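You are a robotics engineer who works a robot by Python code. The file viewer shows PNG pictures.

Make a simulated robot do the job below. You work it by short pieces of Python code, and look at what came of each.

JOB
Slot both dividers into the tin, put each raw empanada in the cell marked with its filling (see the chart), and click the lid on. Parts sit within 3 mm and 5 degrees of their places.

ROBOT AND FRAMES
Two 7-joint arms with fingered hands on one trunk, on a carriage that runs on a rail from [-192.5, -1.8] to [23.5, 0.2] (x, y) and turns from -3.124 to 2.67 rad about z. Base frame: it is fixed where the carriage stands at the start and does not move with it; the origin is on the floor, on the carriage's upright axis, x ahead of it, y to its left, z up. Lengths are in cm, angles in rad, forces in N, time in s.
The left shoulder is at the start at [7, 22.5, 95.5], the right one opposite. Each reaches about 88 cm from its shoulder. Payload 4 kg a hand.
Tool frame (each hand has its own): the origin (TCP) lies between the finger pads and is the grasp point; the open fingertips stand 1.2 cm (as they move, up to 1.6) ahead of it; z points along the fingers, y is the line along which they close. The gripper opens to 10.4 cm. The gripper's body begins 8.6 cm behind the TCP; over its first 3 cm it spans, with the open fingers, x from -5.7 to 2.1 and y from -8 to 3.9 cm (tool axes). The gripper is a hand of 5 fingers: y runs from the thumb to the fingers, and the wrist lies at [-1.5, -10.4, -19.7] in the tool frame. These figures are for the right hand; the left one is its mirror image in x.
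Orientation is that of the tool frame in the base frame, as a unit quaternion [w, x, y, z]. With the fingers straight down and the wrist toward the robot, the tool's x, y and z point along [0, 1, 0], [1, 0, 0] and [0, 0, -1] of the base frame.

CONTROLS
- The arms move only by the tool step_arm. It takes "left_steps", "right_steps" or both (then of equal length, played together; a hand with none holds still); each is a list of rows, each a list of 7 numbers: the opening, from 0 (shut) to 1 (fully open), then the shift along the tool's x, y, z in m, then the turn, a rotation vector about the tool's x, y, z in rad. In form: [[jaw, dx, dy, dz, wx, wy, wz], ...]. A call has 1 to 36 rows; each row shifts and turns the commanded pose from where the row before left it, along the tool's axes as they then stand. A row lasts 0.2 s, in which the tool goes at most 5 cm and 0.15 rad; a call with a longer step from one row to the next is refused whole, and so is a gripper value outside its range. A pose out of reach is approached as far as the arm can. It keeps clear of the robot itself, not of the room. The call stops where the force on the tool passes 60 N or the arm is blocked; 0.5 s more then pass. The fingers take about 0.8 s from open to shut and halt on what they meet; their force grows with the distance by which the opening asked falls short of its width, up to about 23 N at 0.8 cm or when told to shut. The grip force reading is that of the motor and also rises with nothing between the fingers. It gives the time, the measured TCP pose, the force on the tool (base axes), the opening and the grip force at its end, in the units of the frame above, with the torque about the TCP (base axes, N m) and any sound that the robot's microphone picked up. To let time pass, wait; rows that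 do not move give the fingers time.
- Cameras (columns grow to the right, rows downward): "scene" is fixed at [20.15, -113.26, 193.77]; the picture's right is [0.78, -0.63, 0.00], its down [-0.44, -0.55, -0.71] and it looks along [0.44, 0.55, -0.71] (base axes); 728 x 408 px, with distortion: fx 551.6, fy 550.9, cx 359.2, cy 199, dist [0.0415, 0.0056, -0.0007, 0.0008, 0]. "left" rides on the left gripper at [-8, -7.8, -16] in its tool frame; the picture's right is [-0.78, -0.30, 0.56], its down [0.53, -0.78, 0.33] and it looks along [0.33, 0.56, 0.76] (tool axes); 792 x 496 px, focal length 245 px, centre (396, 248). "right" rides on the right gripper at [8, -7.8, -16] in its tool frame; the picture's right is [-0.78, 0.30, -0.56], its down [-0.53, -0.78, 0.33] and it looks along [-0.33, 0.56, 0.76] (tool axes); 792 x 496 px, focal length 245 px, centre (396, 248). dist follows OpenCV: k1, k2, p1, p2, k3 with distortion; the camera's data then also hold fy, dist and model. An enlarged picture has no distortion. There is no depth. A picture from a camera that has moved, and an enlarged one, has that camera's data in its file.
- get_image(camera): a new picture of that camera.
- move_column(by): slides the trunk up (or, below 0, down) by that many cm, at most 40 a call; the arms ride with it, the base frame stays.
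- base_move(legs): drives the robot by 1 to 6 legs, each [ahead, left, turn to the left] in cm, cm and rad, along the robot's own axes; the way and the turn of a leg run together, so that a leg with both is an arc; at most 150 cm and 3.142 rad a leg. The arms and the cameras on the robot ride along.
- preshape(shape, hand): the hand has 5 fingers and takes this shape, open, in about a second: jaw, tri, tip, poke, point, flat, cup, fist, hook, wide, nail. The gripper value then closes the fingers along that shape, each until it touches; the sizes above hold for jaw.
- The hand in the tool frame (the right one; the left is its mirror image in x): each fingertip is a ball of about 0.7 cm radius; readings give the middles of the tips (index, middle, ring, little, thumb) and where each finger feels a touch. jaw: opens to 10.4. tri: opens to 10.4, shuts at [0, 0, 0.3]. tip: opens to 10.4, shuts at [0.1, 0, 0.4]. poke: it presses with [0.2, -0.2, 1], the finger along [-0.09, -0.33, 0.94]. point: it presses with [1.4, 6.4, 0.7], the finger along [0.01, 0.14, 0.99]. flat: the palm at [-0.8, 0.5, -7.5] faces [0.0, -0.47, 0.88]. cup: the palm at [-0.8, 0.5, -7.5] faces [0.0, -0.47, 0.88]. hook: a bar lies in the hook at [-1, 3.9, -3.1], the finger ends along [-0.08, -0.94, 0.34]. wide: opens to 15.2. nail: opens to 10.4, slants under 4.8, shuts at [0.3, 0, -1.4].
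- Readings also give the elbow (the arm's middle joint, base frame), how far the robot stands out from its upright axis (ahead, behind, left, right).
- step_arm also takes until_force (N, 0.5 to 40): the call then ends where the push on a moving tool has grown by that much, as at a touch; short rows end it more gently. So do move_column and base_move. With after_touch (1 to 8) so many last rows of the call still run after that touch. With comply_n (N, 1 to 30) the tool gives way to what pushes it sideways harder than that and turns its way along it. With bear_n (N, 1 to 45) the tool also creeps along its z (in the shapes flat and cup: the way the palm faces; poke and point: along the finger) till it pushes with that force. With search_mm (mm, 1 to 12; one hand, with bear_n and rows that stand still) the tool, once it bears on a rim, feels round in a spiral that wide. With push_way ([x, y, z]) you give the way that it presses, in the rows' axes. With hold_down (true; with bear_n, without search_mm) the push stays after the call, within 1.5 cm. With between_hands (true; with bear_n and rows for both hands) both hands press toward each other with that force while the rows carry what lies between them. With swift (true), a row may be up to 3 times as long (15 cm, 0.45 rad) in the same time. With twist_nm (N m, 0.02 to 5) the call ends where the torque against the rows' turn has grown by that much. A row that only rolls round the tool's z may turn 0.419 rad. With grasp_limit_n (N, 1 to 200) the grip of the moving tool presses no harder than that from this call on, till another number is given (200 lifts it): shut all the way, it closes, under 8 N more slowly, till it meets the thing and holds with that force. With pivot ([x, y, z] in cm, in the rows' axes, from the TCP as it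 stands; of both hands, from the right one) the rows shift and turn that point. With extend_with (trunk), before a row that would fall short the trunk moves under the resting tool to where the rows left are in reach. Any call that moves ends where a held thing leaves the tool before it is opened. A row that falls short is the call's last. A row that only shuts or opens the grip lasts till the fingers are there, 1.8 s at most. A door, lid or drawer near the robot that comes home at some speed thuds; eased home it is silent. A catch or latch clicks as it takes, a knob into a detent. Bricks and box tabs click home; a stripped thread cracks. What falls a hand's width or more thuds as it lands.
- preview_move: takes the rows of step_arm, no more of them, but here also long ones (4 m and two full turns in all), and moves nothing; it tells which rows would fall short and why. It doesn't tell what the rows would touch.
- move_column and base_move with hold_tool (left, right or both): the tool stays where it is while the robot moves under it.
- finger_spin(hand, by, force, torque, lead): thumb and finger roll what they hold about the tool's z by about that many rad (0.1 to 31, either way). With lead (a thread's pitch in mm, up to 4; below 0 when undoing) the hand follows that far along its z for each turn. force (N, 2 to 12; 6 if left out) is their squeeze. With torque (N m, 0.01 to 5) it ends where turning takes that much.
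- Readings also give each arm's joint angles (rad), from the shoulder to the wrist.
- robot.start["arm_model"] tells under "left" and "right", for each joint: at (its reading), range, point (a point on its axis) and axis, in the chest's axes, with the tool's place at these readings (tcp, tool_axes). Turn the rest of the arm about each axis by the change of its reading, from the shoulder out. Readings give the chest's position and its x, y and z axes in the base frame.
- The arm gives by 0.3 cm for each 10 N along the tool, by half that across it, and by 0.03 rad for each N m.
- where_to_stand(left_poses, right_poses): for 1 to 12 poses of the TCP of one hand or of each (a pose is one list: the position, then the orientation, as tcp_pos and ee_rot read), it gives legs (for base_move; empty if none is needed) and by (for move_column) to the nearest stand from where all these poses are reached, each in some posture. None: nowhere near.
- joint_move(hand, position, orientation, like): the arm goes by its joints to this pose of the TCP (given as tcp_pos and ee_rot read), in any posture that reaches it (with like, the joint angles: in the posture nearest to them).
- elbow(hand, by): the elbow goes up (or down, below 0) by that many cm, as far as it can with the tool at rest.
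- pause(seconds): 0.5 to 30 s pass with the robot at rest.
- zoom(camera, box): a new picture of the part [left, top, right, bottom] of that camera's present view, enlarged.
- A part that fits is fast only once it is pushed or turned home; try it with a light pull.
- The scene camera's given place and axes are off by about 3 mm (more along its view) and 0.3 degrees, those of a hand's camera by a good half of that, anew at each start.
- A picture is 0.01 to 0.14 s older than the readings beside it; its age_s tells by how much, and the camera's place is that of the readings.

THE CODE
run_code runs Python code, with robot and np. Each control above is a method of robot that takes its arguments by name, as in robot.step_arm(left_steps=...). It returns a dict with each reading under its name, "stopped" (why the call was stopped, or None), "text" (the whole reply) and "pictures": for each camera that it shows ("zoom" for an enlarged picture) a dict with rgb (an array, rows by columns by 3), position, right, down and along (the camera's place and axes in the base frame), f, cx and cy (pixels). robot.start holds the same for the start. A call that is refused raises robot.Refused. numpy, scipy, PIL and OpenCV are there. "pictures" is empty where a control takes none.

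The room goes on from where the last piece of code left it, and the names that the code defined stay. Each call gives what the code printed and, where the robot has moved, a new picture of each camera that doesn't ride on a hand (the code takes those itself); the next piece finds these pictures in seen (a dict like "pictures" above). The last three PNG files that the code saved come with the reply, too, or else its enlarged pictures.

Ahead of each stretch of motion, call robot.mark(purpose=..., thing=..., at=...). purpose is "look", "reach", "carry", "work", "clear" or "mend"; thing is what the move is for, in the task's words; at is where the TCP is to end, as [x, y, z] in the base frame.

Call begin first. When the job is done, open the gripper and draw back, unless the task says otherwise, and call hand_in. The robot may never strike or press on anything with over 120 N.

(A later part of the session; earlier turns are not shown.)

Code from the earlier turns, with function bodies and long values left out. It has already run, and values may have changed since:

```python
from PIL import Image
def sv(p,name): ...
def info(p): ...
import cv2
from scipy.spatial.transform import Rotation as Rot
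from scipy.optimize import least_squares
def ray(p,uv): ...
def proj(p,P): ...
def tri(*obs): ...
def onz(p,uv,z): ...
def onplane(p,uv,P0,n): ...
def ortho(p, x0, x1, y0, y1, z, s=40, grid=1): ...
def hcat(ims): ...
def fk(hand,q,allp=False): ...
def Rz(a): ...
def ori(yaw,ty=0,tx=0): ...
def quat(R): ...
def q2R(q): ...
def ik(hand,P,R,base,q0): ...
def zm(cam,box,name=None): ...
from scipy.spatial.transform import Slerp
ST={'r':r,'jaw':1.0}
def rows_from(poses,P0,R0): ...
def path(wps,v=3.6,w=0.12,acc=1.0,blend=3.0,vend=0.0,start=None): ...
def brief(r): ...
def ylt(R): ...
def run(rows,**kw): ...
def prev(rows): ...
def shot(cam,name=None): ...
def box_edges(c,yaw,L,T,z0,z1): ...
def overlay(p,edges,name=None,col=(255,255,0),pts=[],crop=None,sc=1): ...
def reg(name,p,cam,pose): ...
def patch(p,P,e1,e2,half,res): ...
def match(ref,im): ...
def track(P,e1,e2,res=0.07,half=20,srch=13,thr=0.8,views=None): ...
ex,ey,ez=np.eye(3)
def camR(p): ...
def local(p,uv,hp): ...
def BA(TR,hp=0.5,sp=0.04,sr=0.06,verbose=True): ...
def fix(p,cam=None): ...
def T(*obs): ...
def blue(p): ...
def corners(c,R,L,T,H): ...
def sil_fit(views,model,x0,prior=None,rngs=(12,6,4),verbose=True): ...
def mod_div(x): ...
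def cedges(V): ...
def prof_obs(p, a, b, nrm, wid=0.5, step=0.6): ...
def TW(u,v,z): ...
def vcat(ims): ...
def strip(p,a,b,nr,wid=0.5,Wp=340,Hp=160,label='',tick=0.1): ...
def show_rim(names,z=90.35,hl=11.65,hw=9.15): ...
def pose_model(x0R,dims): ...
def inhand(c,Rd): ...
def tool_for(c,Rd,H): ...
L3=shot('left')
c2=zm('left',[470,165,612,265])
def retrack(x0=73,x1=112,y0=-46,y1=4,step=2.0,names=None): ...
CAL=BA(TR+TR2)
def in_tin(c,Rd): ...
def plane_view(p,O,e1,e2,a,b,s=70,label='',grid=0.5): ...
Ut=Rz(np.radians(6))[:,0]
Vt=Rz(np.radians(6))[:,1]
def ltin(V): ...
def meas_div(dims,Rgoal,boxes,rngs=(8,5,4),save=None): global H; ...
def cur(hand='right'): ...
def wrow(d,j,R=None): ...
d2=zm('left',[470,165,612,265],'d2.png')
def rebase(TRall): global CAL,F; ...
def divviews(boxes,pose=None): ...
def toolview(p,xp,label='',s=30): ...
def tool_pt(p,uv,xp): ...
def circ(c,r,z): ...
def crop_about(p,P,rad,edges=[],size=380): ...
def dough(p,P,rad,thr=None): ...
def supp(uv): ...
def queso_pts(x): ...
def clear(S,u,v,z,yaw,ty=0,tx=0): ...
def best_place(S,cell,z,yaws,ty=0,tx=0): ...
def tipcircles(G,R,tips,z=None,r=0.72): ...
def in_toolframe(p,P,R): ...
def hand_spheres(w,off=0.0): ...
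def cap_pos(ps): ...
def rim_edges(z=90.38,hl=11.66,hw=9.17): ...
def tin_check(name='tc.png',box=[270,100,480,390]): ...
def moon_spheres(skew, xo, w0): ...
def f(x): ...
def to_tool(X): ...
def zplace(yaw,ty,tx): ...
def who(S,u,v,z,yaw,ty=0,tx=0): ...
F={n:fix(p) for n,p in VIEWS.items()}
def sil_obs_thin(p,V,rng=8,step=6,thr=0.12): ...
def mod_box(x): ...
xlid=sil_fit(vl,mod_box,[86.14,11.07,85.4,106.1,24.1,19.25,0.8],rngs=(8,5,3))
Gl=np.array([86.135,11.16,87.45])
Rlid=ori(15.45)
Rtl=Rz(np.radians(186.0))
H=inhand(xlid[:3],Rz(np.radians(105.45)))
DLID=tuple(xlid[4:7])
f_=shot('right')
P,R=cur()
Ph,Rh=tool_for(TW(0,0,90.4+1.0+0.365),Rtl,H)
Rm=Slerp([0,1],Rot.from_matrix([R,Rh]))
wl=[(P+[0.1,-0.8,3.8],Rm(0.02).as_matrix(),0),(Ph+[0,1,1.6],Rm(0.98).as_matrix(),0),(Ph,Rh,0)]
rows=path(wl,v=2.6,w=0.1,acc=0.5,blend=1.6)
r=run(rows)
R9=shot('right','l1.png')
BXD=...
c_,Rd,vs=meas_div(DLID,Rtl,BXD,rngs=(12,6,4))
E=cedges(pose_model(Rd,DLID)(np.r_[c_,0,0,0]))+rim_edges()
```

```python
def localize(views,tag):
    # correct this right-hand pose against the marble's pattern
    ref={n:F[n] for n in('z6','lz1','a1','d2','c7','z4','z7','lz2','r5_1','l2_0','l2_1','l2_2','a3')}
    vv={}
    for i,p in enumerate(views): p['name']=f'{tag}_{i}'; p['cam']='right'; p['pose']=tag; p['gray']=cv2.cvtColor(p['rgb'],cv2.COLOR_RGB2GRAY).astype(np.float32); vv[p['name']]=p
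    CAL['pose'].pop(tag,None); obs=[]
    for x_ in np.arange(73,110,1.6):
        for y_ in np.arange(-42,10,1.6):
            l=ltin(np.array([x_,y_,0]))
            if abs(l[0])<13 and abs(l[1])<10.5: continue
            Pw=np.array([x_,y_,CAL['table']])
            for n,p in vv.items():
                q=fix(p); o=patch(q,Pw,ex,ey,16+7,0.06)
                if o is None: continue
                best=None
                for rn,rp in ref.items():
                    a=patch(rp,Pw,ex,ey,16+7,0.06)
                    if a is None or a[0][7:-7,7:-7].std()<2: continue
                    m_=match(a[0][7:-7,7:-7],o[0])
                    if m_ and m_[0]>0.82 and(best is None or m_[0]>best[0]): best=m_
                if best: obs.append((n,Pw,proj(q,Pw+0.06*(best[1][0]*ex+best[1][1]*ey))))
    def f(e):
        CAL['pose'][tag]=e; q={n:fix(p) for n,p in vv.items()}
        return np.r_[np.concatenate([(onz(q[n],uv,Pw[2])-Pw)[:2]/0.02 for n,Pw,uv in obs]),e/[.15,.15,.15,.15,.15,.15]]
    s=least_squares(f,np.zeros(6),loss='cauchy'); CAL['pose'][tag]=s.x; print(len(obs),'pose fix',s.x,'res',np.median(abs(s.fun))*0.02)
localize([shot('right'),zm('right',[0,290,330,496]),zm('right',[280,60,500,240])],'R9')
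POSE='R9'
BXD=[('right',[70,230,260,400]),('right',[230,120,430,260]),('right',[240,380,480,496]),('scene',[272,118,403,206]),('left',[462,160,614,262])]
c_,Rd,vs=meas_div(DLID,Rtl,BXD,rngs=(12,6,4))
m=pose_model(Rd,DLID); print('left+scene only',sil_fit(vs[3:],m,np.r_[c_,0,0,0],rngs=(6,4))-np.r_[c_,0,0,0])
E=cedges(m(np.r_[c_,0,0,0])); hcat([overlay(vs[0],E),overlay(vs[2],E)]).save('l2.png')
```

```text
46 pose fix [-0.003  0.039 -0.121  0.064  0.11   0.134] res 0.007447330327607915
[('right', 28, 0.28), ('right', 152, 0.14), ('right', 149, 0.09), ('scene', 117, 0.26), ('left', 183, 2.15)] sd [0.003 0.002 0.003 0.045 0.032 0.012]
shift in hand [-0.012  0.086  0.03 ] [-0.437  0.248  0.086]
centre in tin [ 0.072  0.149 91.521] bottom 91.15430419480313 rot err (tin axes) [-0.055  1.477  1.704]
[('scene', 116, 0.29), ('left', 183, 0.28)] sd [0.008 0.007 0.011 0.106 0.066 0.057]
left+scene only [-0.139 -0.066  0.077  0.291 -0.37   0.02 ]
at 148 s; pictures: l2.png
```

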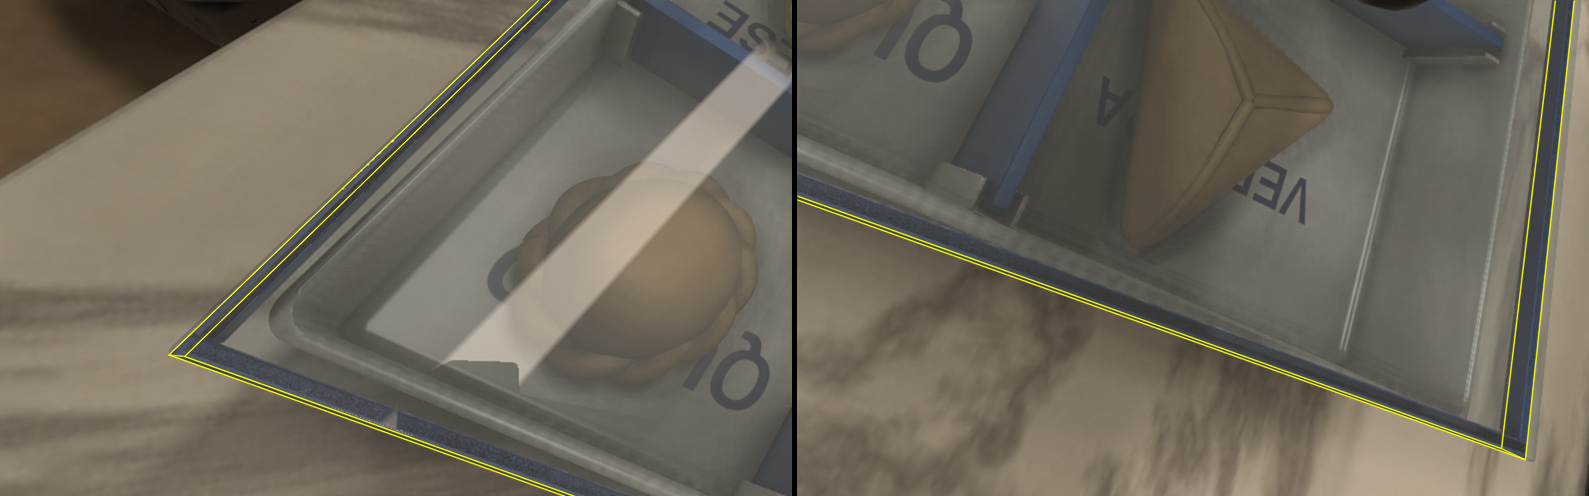

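```python
p=shot('left'); print(p['position'],L3['position'],d2['position'],c2['position'],np.degrees(Rot.from_matrix(camR(p)@camR(L3).T).as_rotvec()))
def leftfix(p):
    q=fix(p,'left'); ref=F['d2']
    for k in('position','right','down','along'): q[k]=ref[k]
    return q
def divviews(boxes):
    out=[]
    for cam,bx in boxes:
        p=zm(cam,bx); p['name']=cam; p['pose']={'left':'L3','scene':'S','right':POSE}[cam]; out.append(leftfix(p) if cam=='left' else fix(p,cam))
    return out
c_,Rd,vs=meas_div(DLID,Rtl,BXD,rngs=(8,6,4))
m=pose_model(Rd,DLID); print('left+scene only',sil_fit(vs[3:],m,np.r_[c_,0,0,0],rngs=(6,4))-np.r_[c_,0,0,0])
# is the left view still registered?  compare counter patches with the reference picture
ds=[]
vs[4]['gray']=cv2.cvtColor(vs[4]['rgb'],cv2.COLOR_RGB2GRAY).astype(np.float32)
for Pw in[TW(u,v,85.0) for u in np.arange(-14,16,2.) for v in(-15,-13,13,15)]:
    a=patch(F['d2'],Pw,ex,ey,23,0.06); b=patch(vs[4],Pw,ex,ey,23,0.06)
    if a and b:
        m_=match(a[0][7:-7,7:-7],b[0])
        if m_ and m_[0]>.85: ds.append(m_[1]*0.06)
print(len(ds),np.median(ds,axis=0))
```

```text
[ 54.81  -7.62 154.54] [ 54.81  -7.62 154.72] [ 54.94  -7.53 154.62] [ 54.81  -7.62 154.72] [-0.038  0.013  0.004]
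[('right', 28, 0.31), ('right', 152, 0.11), ('right', 148, 0.09), ('scene', 117, 0.25), ('left', 184, 0.18)] sd [0.002 0.002 0.003 0.036 0.023 0.012]
shift in hand [ 0.003  0.001 -0.   ] [-0.005  0.022  0.006]
centre in tin [ 0.076  0.15  91.521] bottom 91.15427812411939 rot err (tin axes) [-0.057  1.499  1.71 ]
[('scene', 117, 0.21), ('left', 184, 0.17)] sd [0.007 0.006 0.01  0.07  0.058 0.042]
left+scene only [ 0.005 -0.005  0.013  0.156 -0.023  0.065]
20 [-0.002  0.004]
at 148 s; pictures: 483_zoom.png, 484_zoom.png, 485_zoom.png
```

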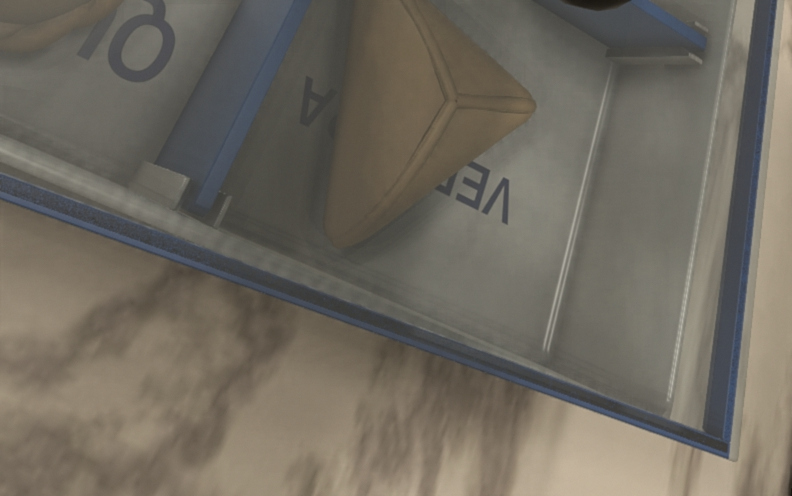

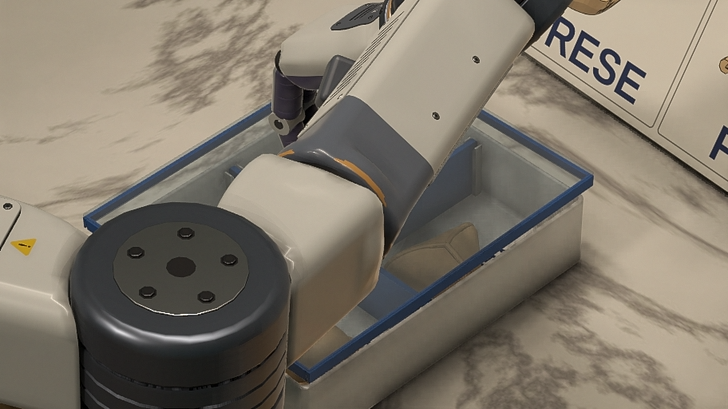

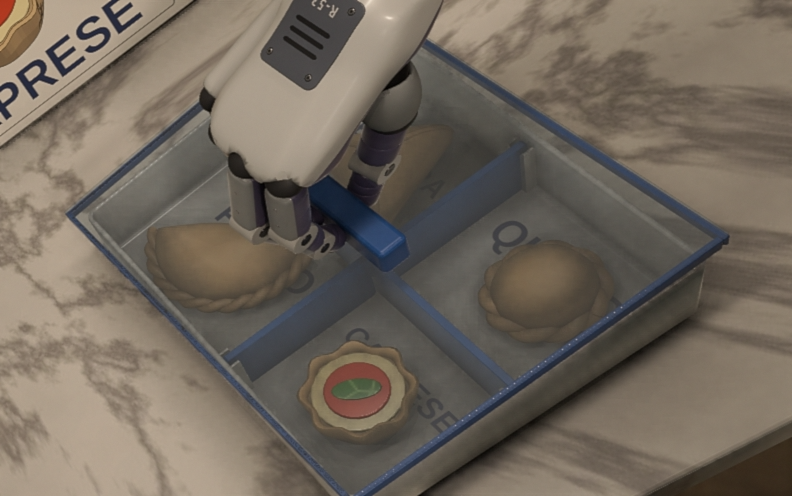

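```python
Pg,Rg=tool_for(TW(0,0,90.65+0.365),Rtl,H)
r=run(path([(Pg,Rg,0)],v=0.5,w=0.02,acc=0.2),until_force=3)
BX2=[('scene',[272,118,403,206]),('left',[462,160,614,262])]
c_,Rd,vs=meas_div(DLID,Rtl,BX2,rngs=(8,6,4))
hcat([Image.fromarray(v['rgb']) for v in vs]).save('l2.png')
```

```text
t 149.2 stop None P [ 87.94 -18.45  93.14] yaw/lean [97.599 -1.746  2.066] F [0.0, 0.1, -0.7] T [-0.02, -0.01, 0.02] w 1.28 ff 17.9 el [60.88, -42.33, 111.62]
   {'right_touch': [[0.85, 0.81, 0.18], [-0.93, 0.77, 0.43], None, None, [-0.13, -0.8, 0.25]], "right joints allow a turn about the tool's z of": [3.84, -1.92]}
[('scene', 109, 0.11), ('left', 127, 0.1)] sd [0.007 0.006 0.01  0.066 0.069 0.044]
shift in hand [ 0.032  0.155 -0.137] [-0.082 -0.016  0.128]
centre in tin [ 0.081 -0.041 91.027] bottom 90.66008484826189 rot err (tin axes) [ 0.056 -0.106  0.002]
at 149 s; pictures: scene, l2.png
```

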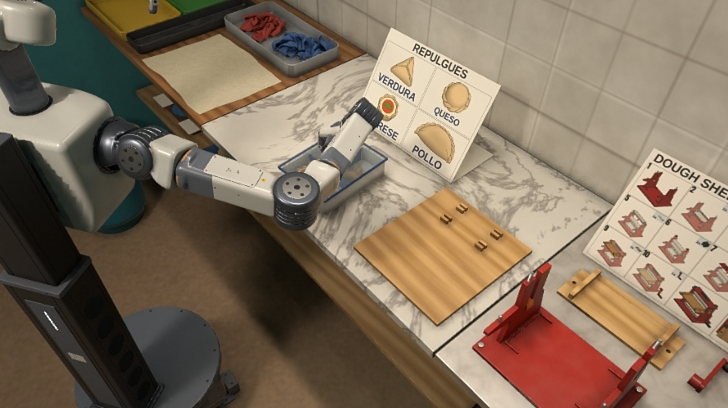

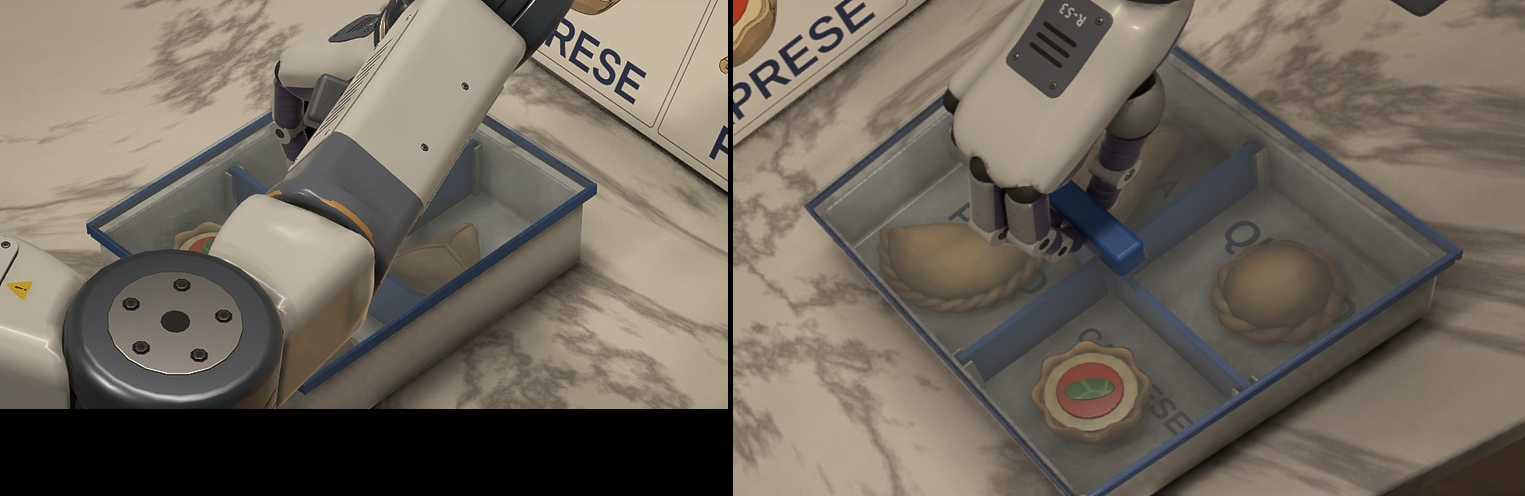

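```python
robot.mark(purpose='work',thing='lid',at=list(TW(0,0,92.15)))
P,R=cur(); cx_=-0.07*Ut+0.04*Vt
r=run([wrow(cx_+[0,0,-0.08],0,R)]+[wrow([0,0,-0.13],0,R)]*10,until_force=6)
print([l for l in r['text'].split('\n') if not l.startswith(('left','right','trunk','robot','stands','chest','time'))])
c_,Rd,vs=meas_div(DLID,Rtl,BX2,rngs=(8,6,4))
hcat([overlay(v,rim_edges()) for v in vs]).save('l2.png')
```

```text
t 152.1 stop stopped in row 11 (right hand): the force on the tool changed by as much as was asked; the commanded pose now lies on the row's line, as far along as the tool got P [ 87.82 -18.28  92.2 ] yaw/lean [97.599 -1.852  1.944] F [1.1, -1.5, 1.3] T [-0.04, -0.02, 0.01] w 1.34 ff 18.4 el [60.77, -42.06, 111.81]
   {'right_touch': [[0.78, 0.84, 0.21], [-0.83, 0.8, 0.4], None, None, [-0.11, -0.83, 0.26]], "right joints allow a turn about the tool's z of": [3.84, -1.92], 'stopped in row 11 (right hand)': "the force on the tool changed by as much as was asked; the commanded pose now lies on the row's line, as far along as the tool got"}
["stopped in row 11 (right hand): the force on the tool changed by as much as was asked; the commanded pose now lies on the row's line, as far along as the tool got"]
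[('scene', 71, 0.17), ('left', 149, 0.21)] sd [0.01  0.008 0.017 0.105 0.077 0.05 ]
shift in hand [ 0.155 -0.183  0.188] [-0.185  0.268  0.107]
centre in tin [ 0.03   0.003 90.155] bottom 89.78835277803792 rot err (tin axes) [-0.104  0.173  0.133]
at 152 s; pictures: scene, l2.png
```

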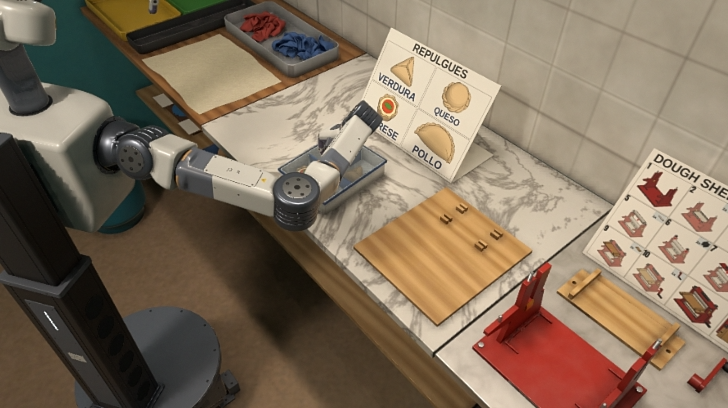

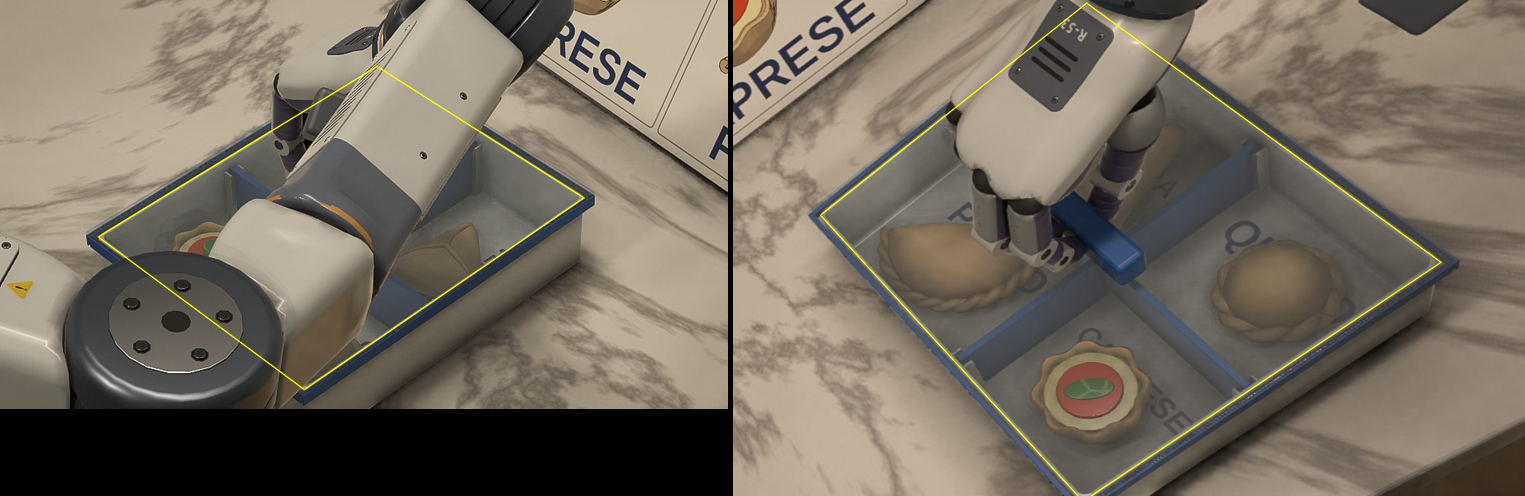

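```python
def other(r): print([l for l in r['text'].split('\n') if not l.startswith(('left','right','trunk','robot','stands','chest','time'))])
P,R=cur()
r=run([wrow([0,0,-0.1],0,R)]*14,until_force=22); other(r)
c_,Rd,vs=meas_div(DLID,Rtl,BX2,rngs=(8,6,4))
```

```text
t 155.0 stop None P [ 87.96 -18.24  91.97] yaw/lean [97.725 -2.306  1.798] F [-0.1, -6.3, 21.4] T [-0.19, 0.01, 0.02] w 1.47 ff 18.3 el [60.91, -42.28, 111.78]
   {'right_touch': [[0.79, 0.78, 0.14], [-0.89, 0.69, 0.35], None, None, [0.05, -1.12, 0.47]], "right joints allow a turn about the tool's z of": [3.84, -1.92]}
[]
[('scene', 118, 0.61), ('left', 154, 0.16)] sd [0.009 0.008 0.017 0.09  0.081 0.056]
shift in hand [ 0.009 -0.067  0.083] [0.074 1.063 0.039]
centre in tin [ 0.174  0.031 90.097] bottom 89.72989184026797 rot err (tin axes) [-0.022  0.602  0.108]
at 155 s; pictures: scene, 504_zoom.png, 505_zoom.png
```

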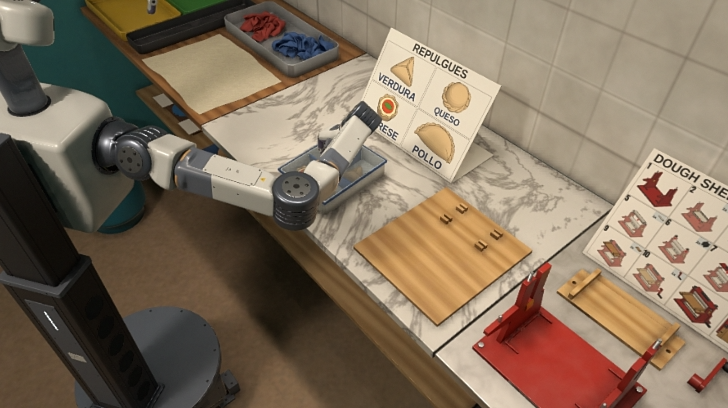

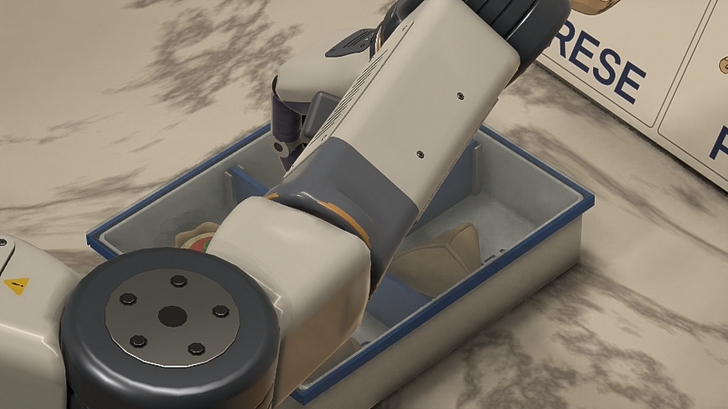

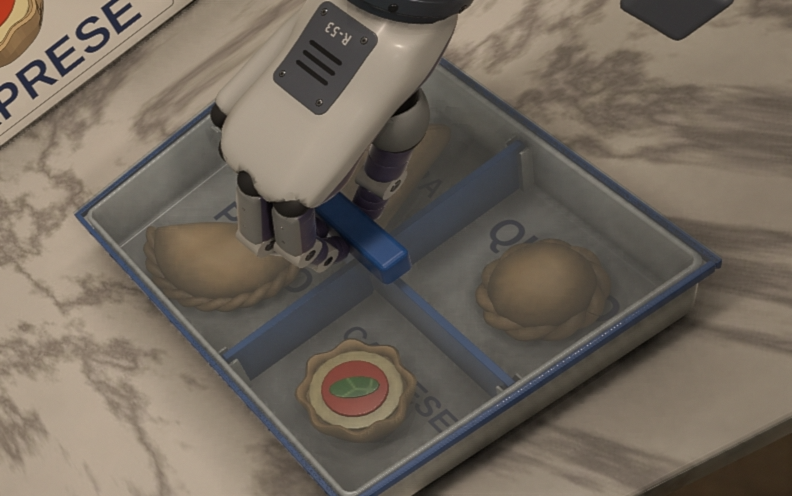

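```python
P,R=cur()
r=run([wrow([0,-0.015,-0.1],0,R)]*9,until_force=14); other(r)
c_,Rd,vs=meas_div(DLID,Rtl,BX2,rngs=(8,6,4))
e_=zm('scene',[330,140,396,190],'l1.png')
```

```text
t 157.6 stop stopped in row 9 (right hand): the force on the tool changed by as much as was asked; the commanded pose now lies on the row's line, as far along as the tool got P [ 88.04 -18.39  91.87] yaw/lean [98.068 -2.638  1.538] F [-4.3, -1.0, 5.5] T [0.01, 0.06, 0.11] w 1.43 ff 18.0 el [60.99, -42.03, 111.21]
   {'right_touch': [[0.83, 0.77, 0.17], [-0.87, 0.72, 0.35], None, None, [0.04, -0.81, 0.22]], "right joints allow a turn about the tool's z of": [3.84, -1.92], 'heard': 'snap', 'stopped in row 9 (right hand)': "the force on the tool changed by as much as was asked; the commanded pose now lies on the row's line, as far along as the tool got"}
['heard: snap', "stopped in row 9 (right hand): the force on the tool changed by as much as was asked; the commanded pose now lies on the row's line, as far along as the tool got"]
[('scene', 63, 0.09), ('left', 82, 0.11)] sd [0.038 0.022 0.072 0.573 0.317 0.19 ]
shift in hand [-0.201  0.026 -0.297] [-0.611 -0.526 -0.696]
centre in tin [ 0.277  0.01  89.867] bottom 89.49963377547516 rot err (tin axes) [-0.839 -0.303 -0.196]
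at 158 s; pictures: scene, l1.png
```

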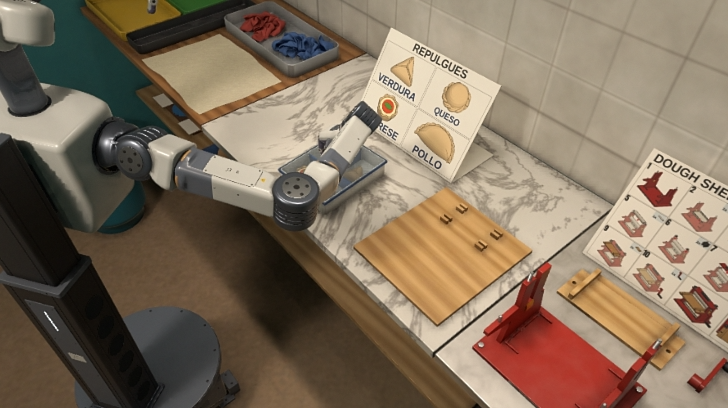

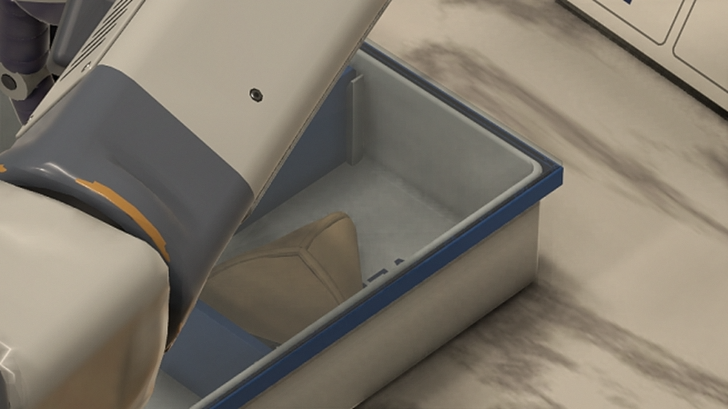

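```python
P,R=cur()
r=run([wrow([-0.02,0,0.1],0,R)]*6+[wrow([0,0,0],0,R)]*3); other(r); print(cur()[0]-P)
c_,Rd,vs=meas_div(DLID,Rtl,BX2,rngs=(8,6,4))
e2_=zm('scene',[330,140,396,190],'l1.png')
```

```text
t 159.4 stop None P [ 88.03 -18.4   92.01] yaw/lean [97.836 -2.406  1.559] F [-3.7, -0.4, -2.2] T [0.03, 0.03, 0.05] w 1.35 ff 18.1 el [60.67, -42.1, 111.33]
   {'left_mean force': [-0.1, -0.13, -0.32], 'right_mean force': [-3.09, 0.16, -2.62], 'right_touch': [[0.8, 0.84, 0.19], [-0.87, 0.85, 0.38], None, None, [0.07, -0.77, 0.15]], "right joints allow a turn about the tool's z of": [3.84, -1.92]}
[]
[-0.217 -0.057 -0.042]
[('scene', 90, 0.23), ('left', 152, 0.17)] sd [0.009 0.008 0.016 0.088 0.065 0.05 ]
shift in hand [-0.003  0.001  0.205] [0.823 0.343 0.41 ]
centre in tin [ 0.041 -0.027 90.028] bottom 89.66103000690251 rot err (tin axes) [-0.093  0.267  0.07 ]
at 159 s; pictures: scene, l1.png
```

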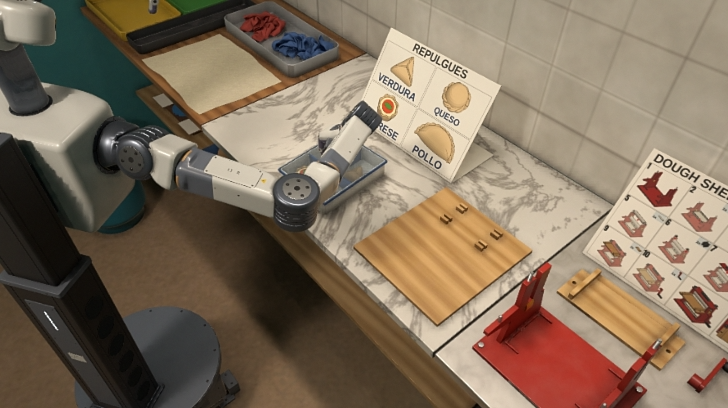

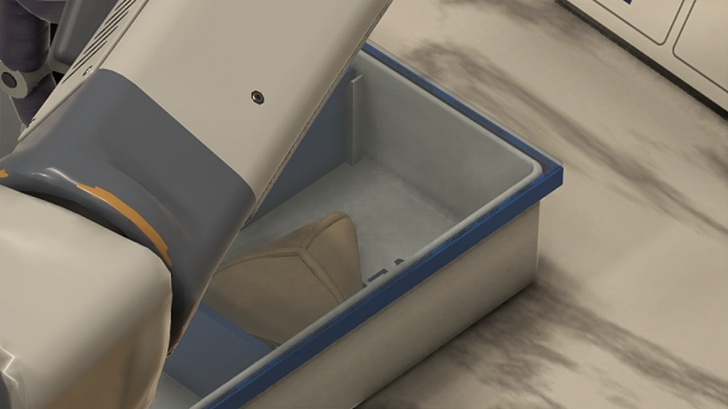

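```python
P,R=cur(); Pend=np.array([76,-33,108.])
robot.mark(purpose='clear',thing='lid',at=list(Pend))
r=run([wrow([0,0,-0.08],0.2,R),wrow([0,0,0],0.35,R)])
P,R=cur(); ST['jaw']=0.35
rows=path([(P+[0,0,6],R,0.6),(Pend,ori(60),1.0)],v=3.5,blend=3); prev(rows); r=run(rows); other(r)
c_=TW(0,0,90.03); m=pose_model(Rtl,DLID); vs=divviews(BX2); x=sil_fit(vs,m,np.r_[c_,0,0,0],rngs=(6,4)); print(ltin(x[:3]),x[3:])
sv(vs[0],'f1.png'); sv(vs[1],'f2.png'); shot('right','f3.png')
```

```text
t 161.1 stop None P [ 88.07 -18.34  92.05] yaw/lean [97.61  -2.632  1.549] F [-0.5, -0.5, 1.1] T [-0.03, 0.0, -0.01] w 3.49 ff 0.0 el [60.86, -42.01, 111.47]
   {'right_touch': [None, None, None, None, [0.42, -2.83, 1.16]], "right joints allow a turn about the tool's z of": [3.84, -1.92]}
11 rows: every row is in reach
right fingertips at the last pose, as now bent (base frame): [[76.5, -30.5, 107.6], [78.1, -31.4, 107.6], [77.9, -35.0, 113.7], [78.7, -35.7, 114.3], [74.7, -35.4, 107.7]]
t 163.7 stop None P [ 76.11 -33.18 108.06] yaw/lean [60.204  0.052 -0.251] F [-0.6, 0.7, 0.1] T [0.02, 0.0, -0.02] w 9.56 ff 0.2 el [49.88, -45.28, 104.97]
   {"right joints allow a turn about the tool's z of": [1.745, -0.698]}
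[]
[('scene', 74, 0.13), ('left', 164, 0.12)] sd [0.011 0.005 0.027 0.166 0.089 0.043]
[ 0.062  0.004 89.986] [-0.106 -0.001 -0.027]
at 165 s; pictures: scene, f1.png, f2.png, f3.png
```

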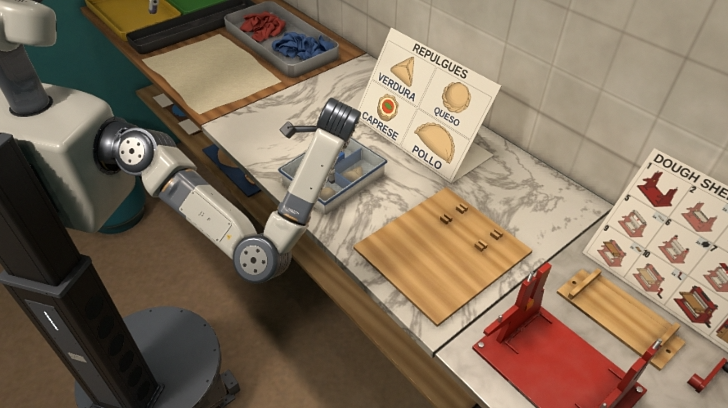

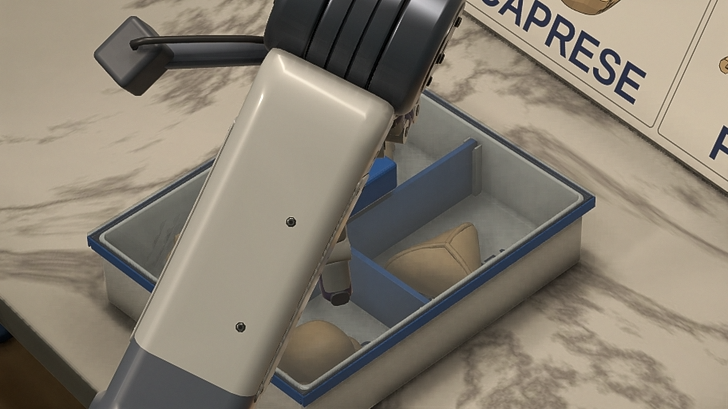

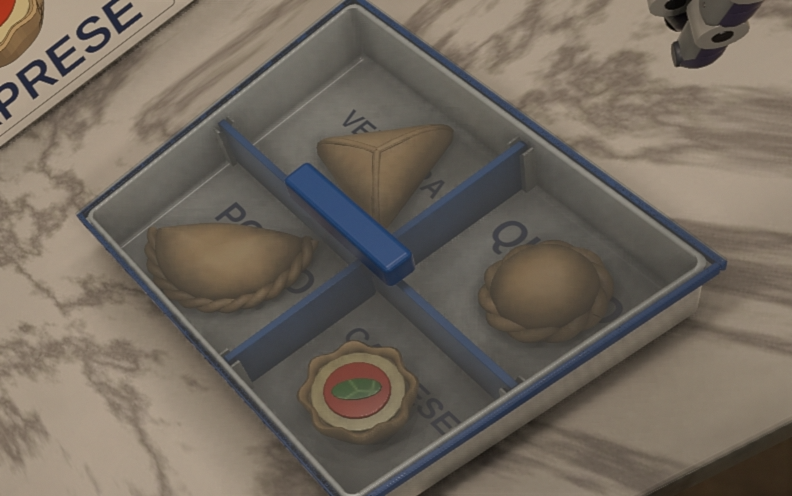

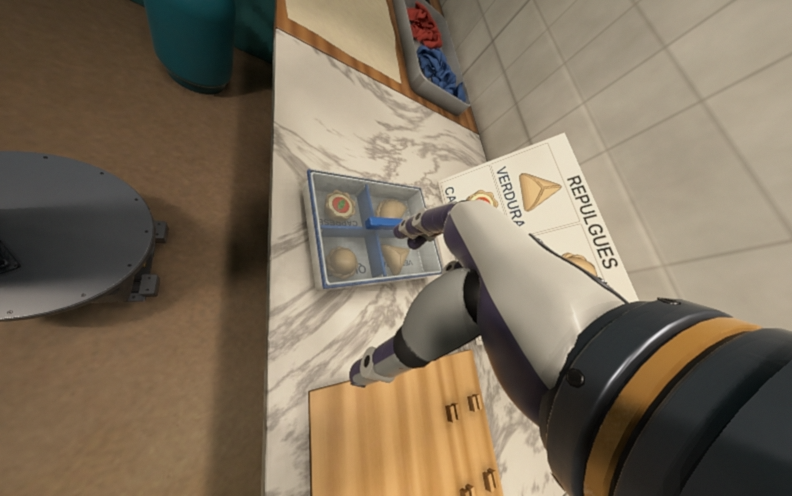

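Request:
hand_in()

```text
Handed in.
```

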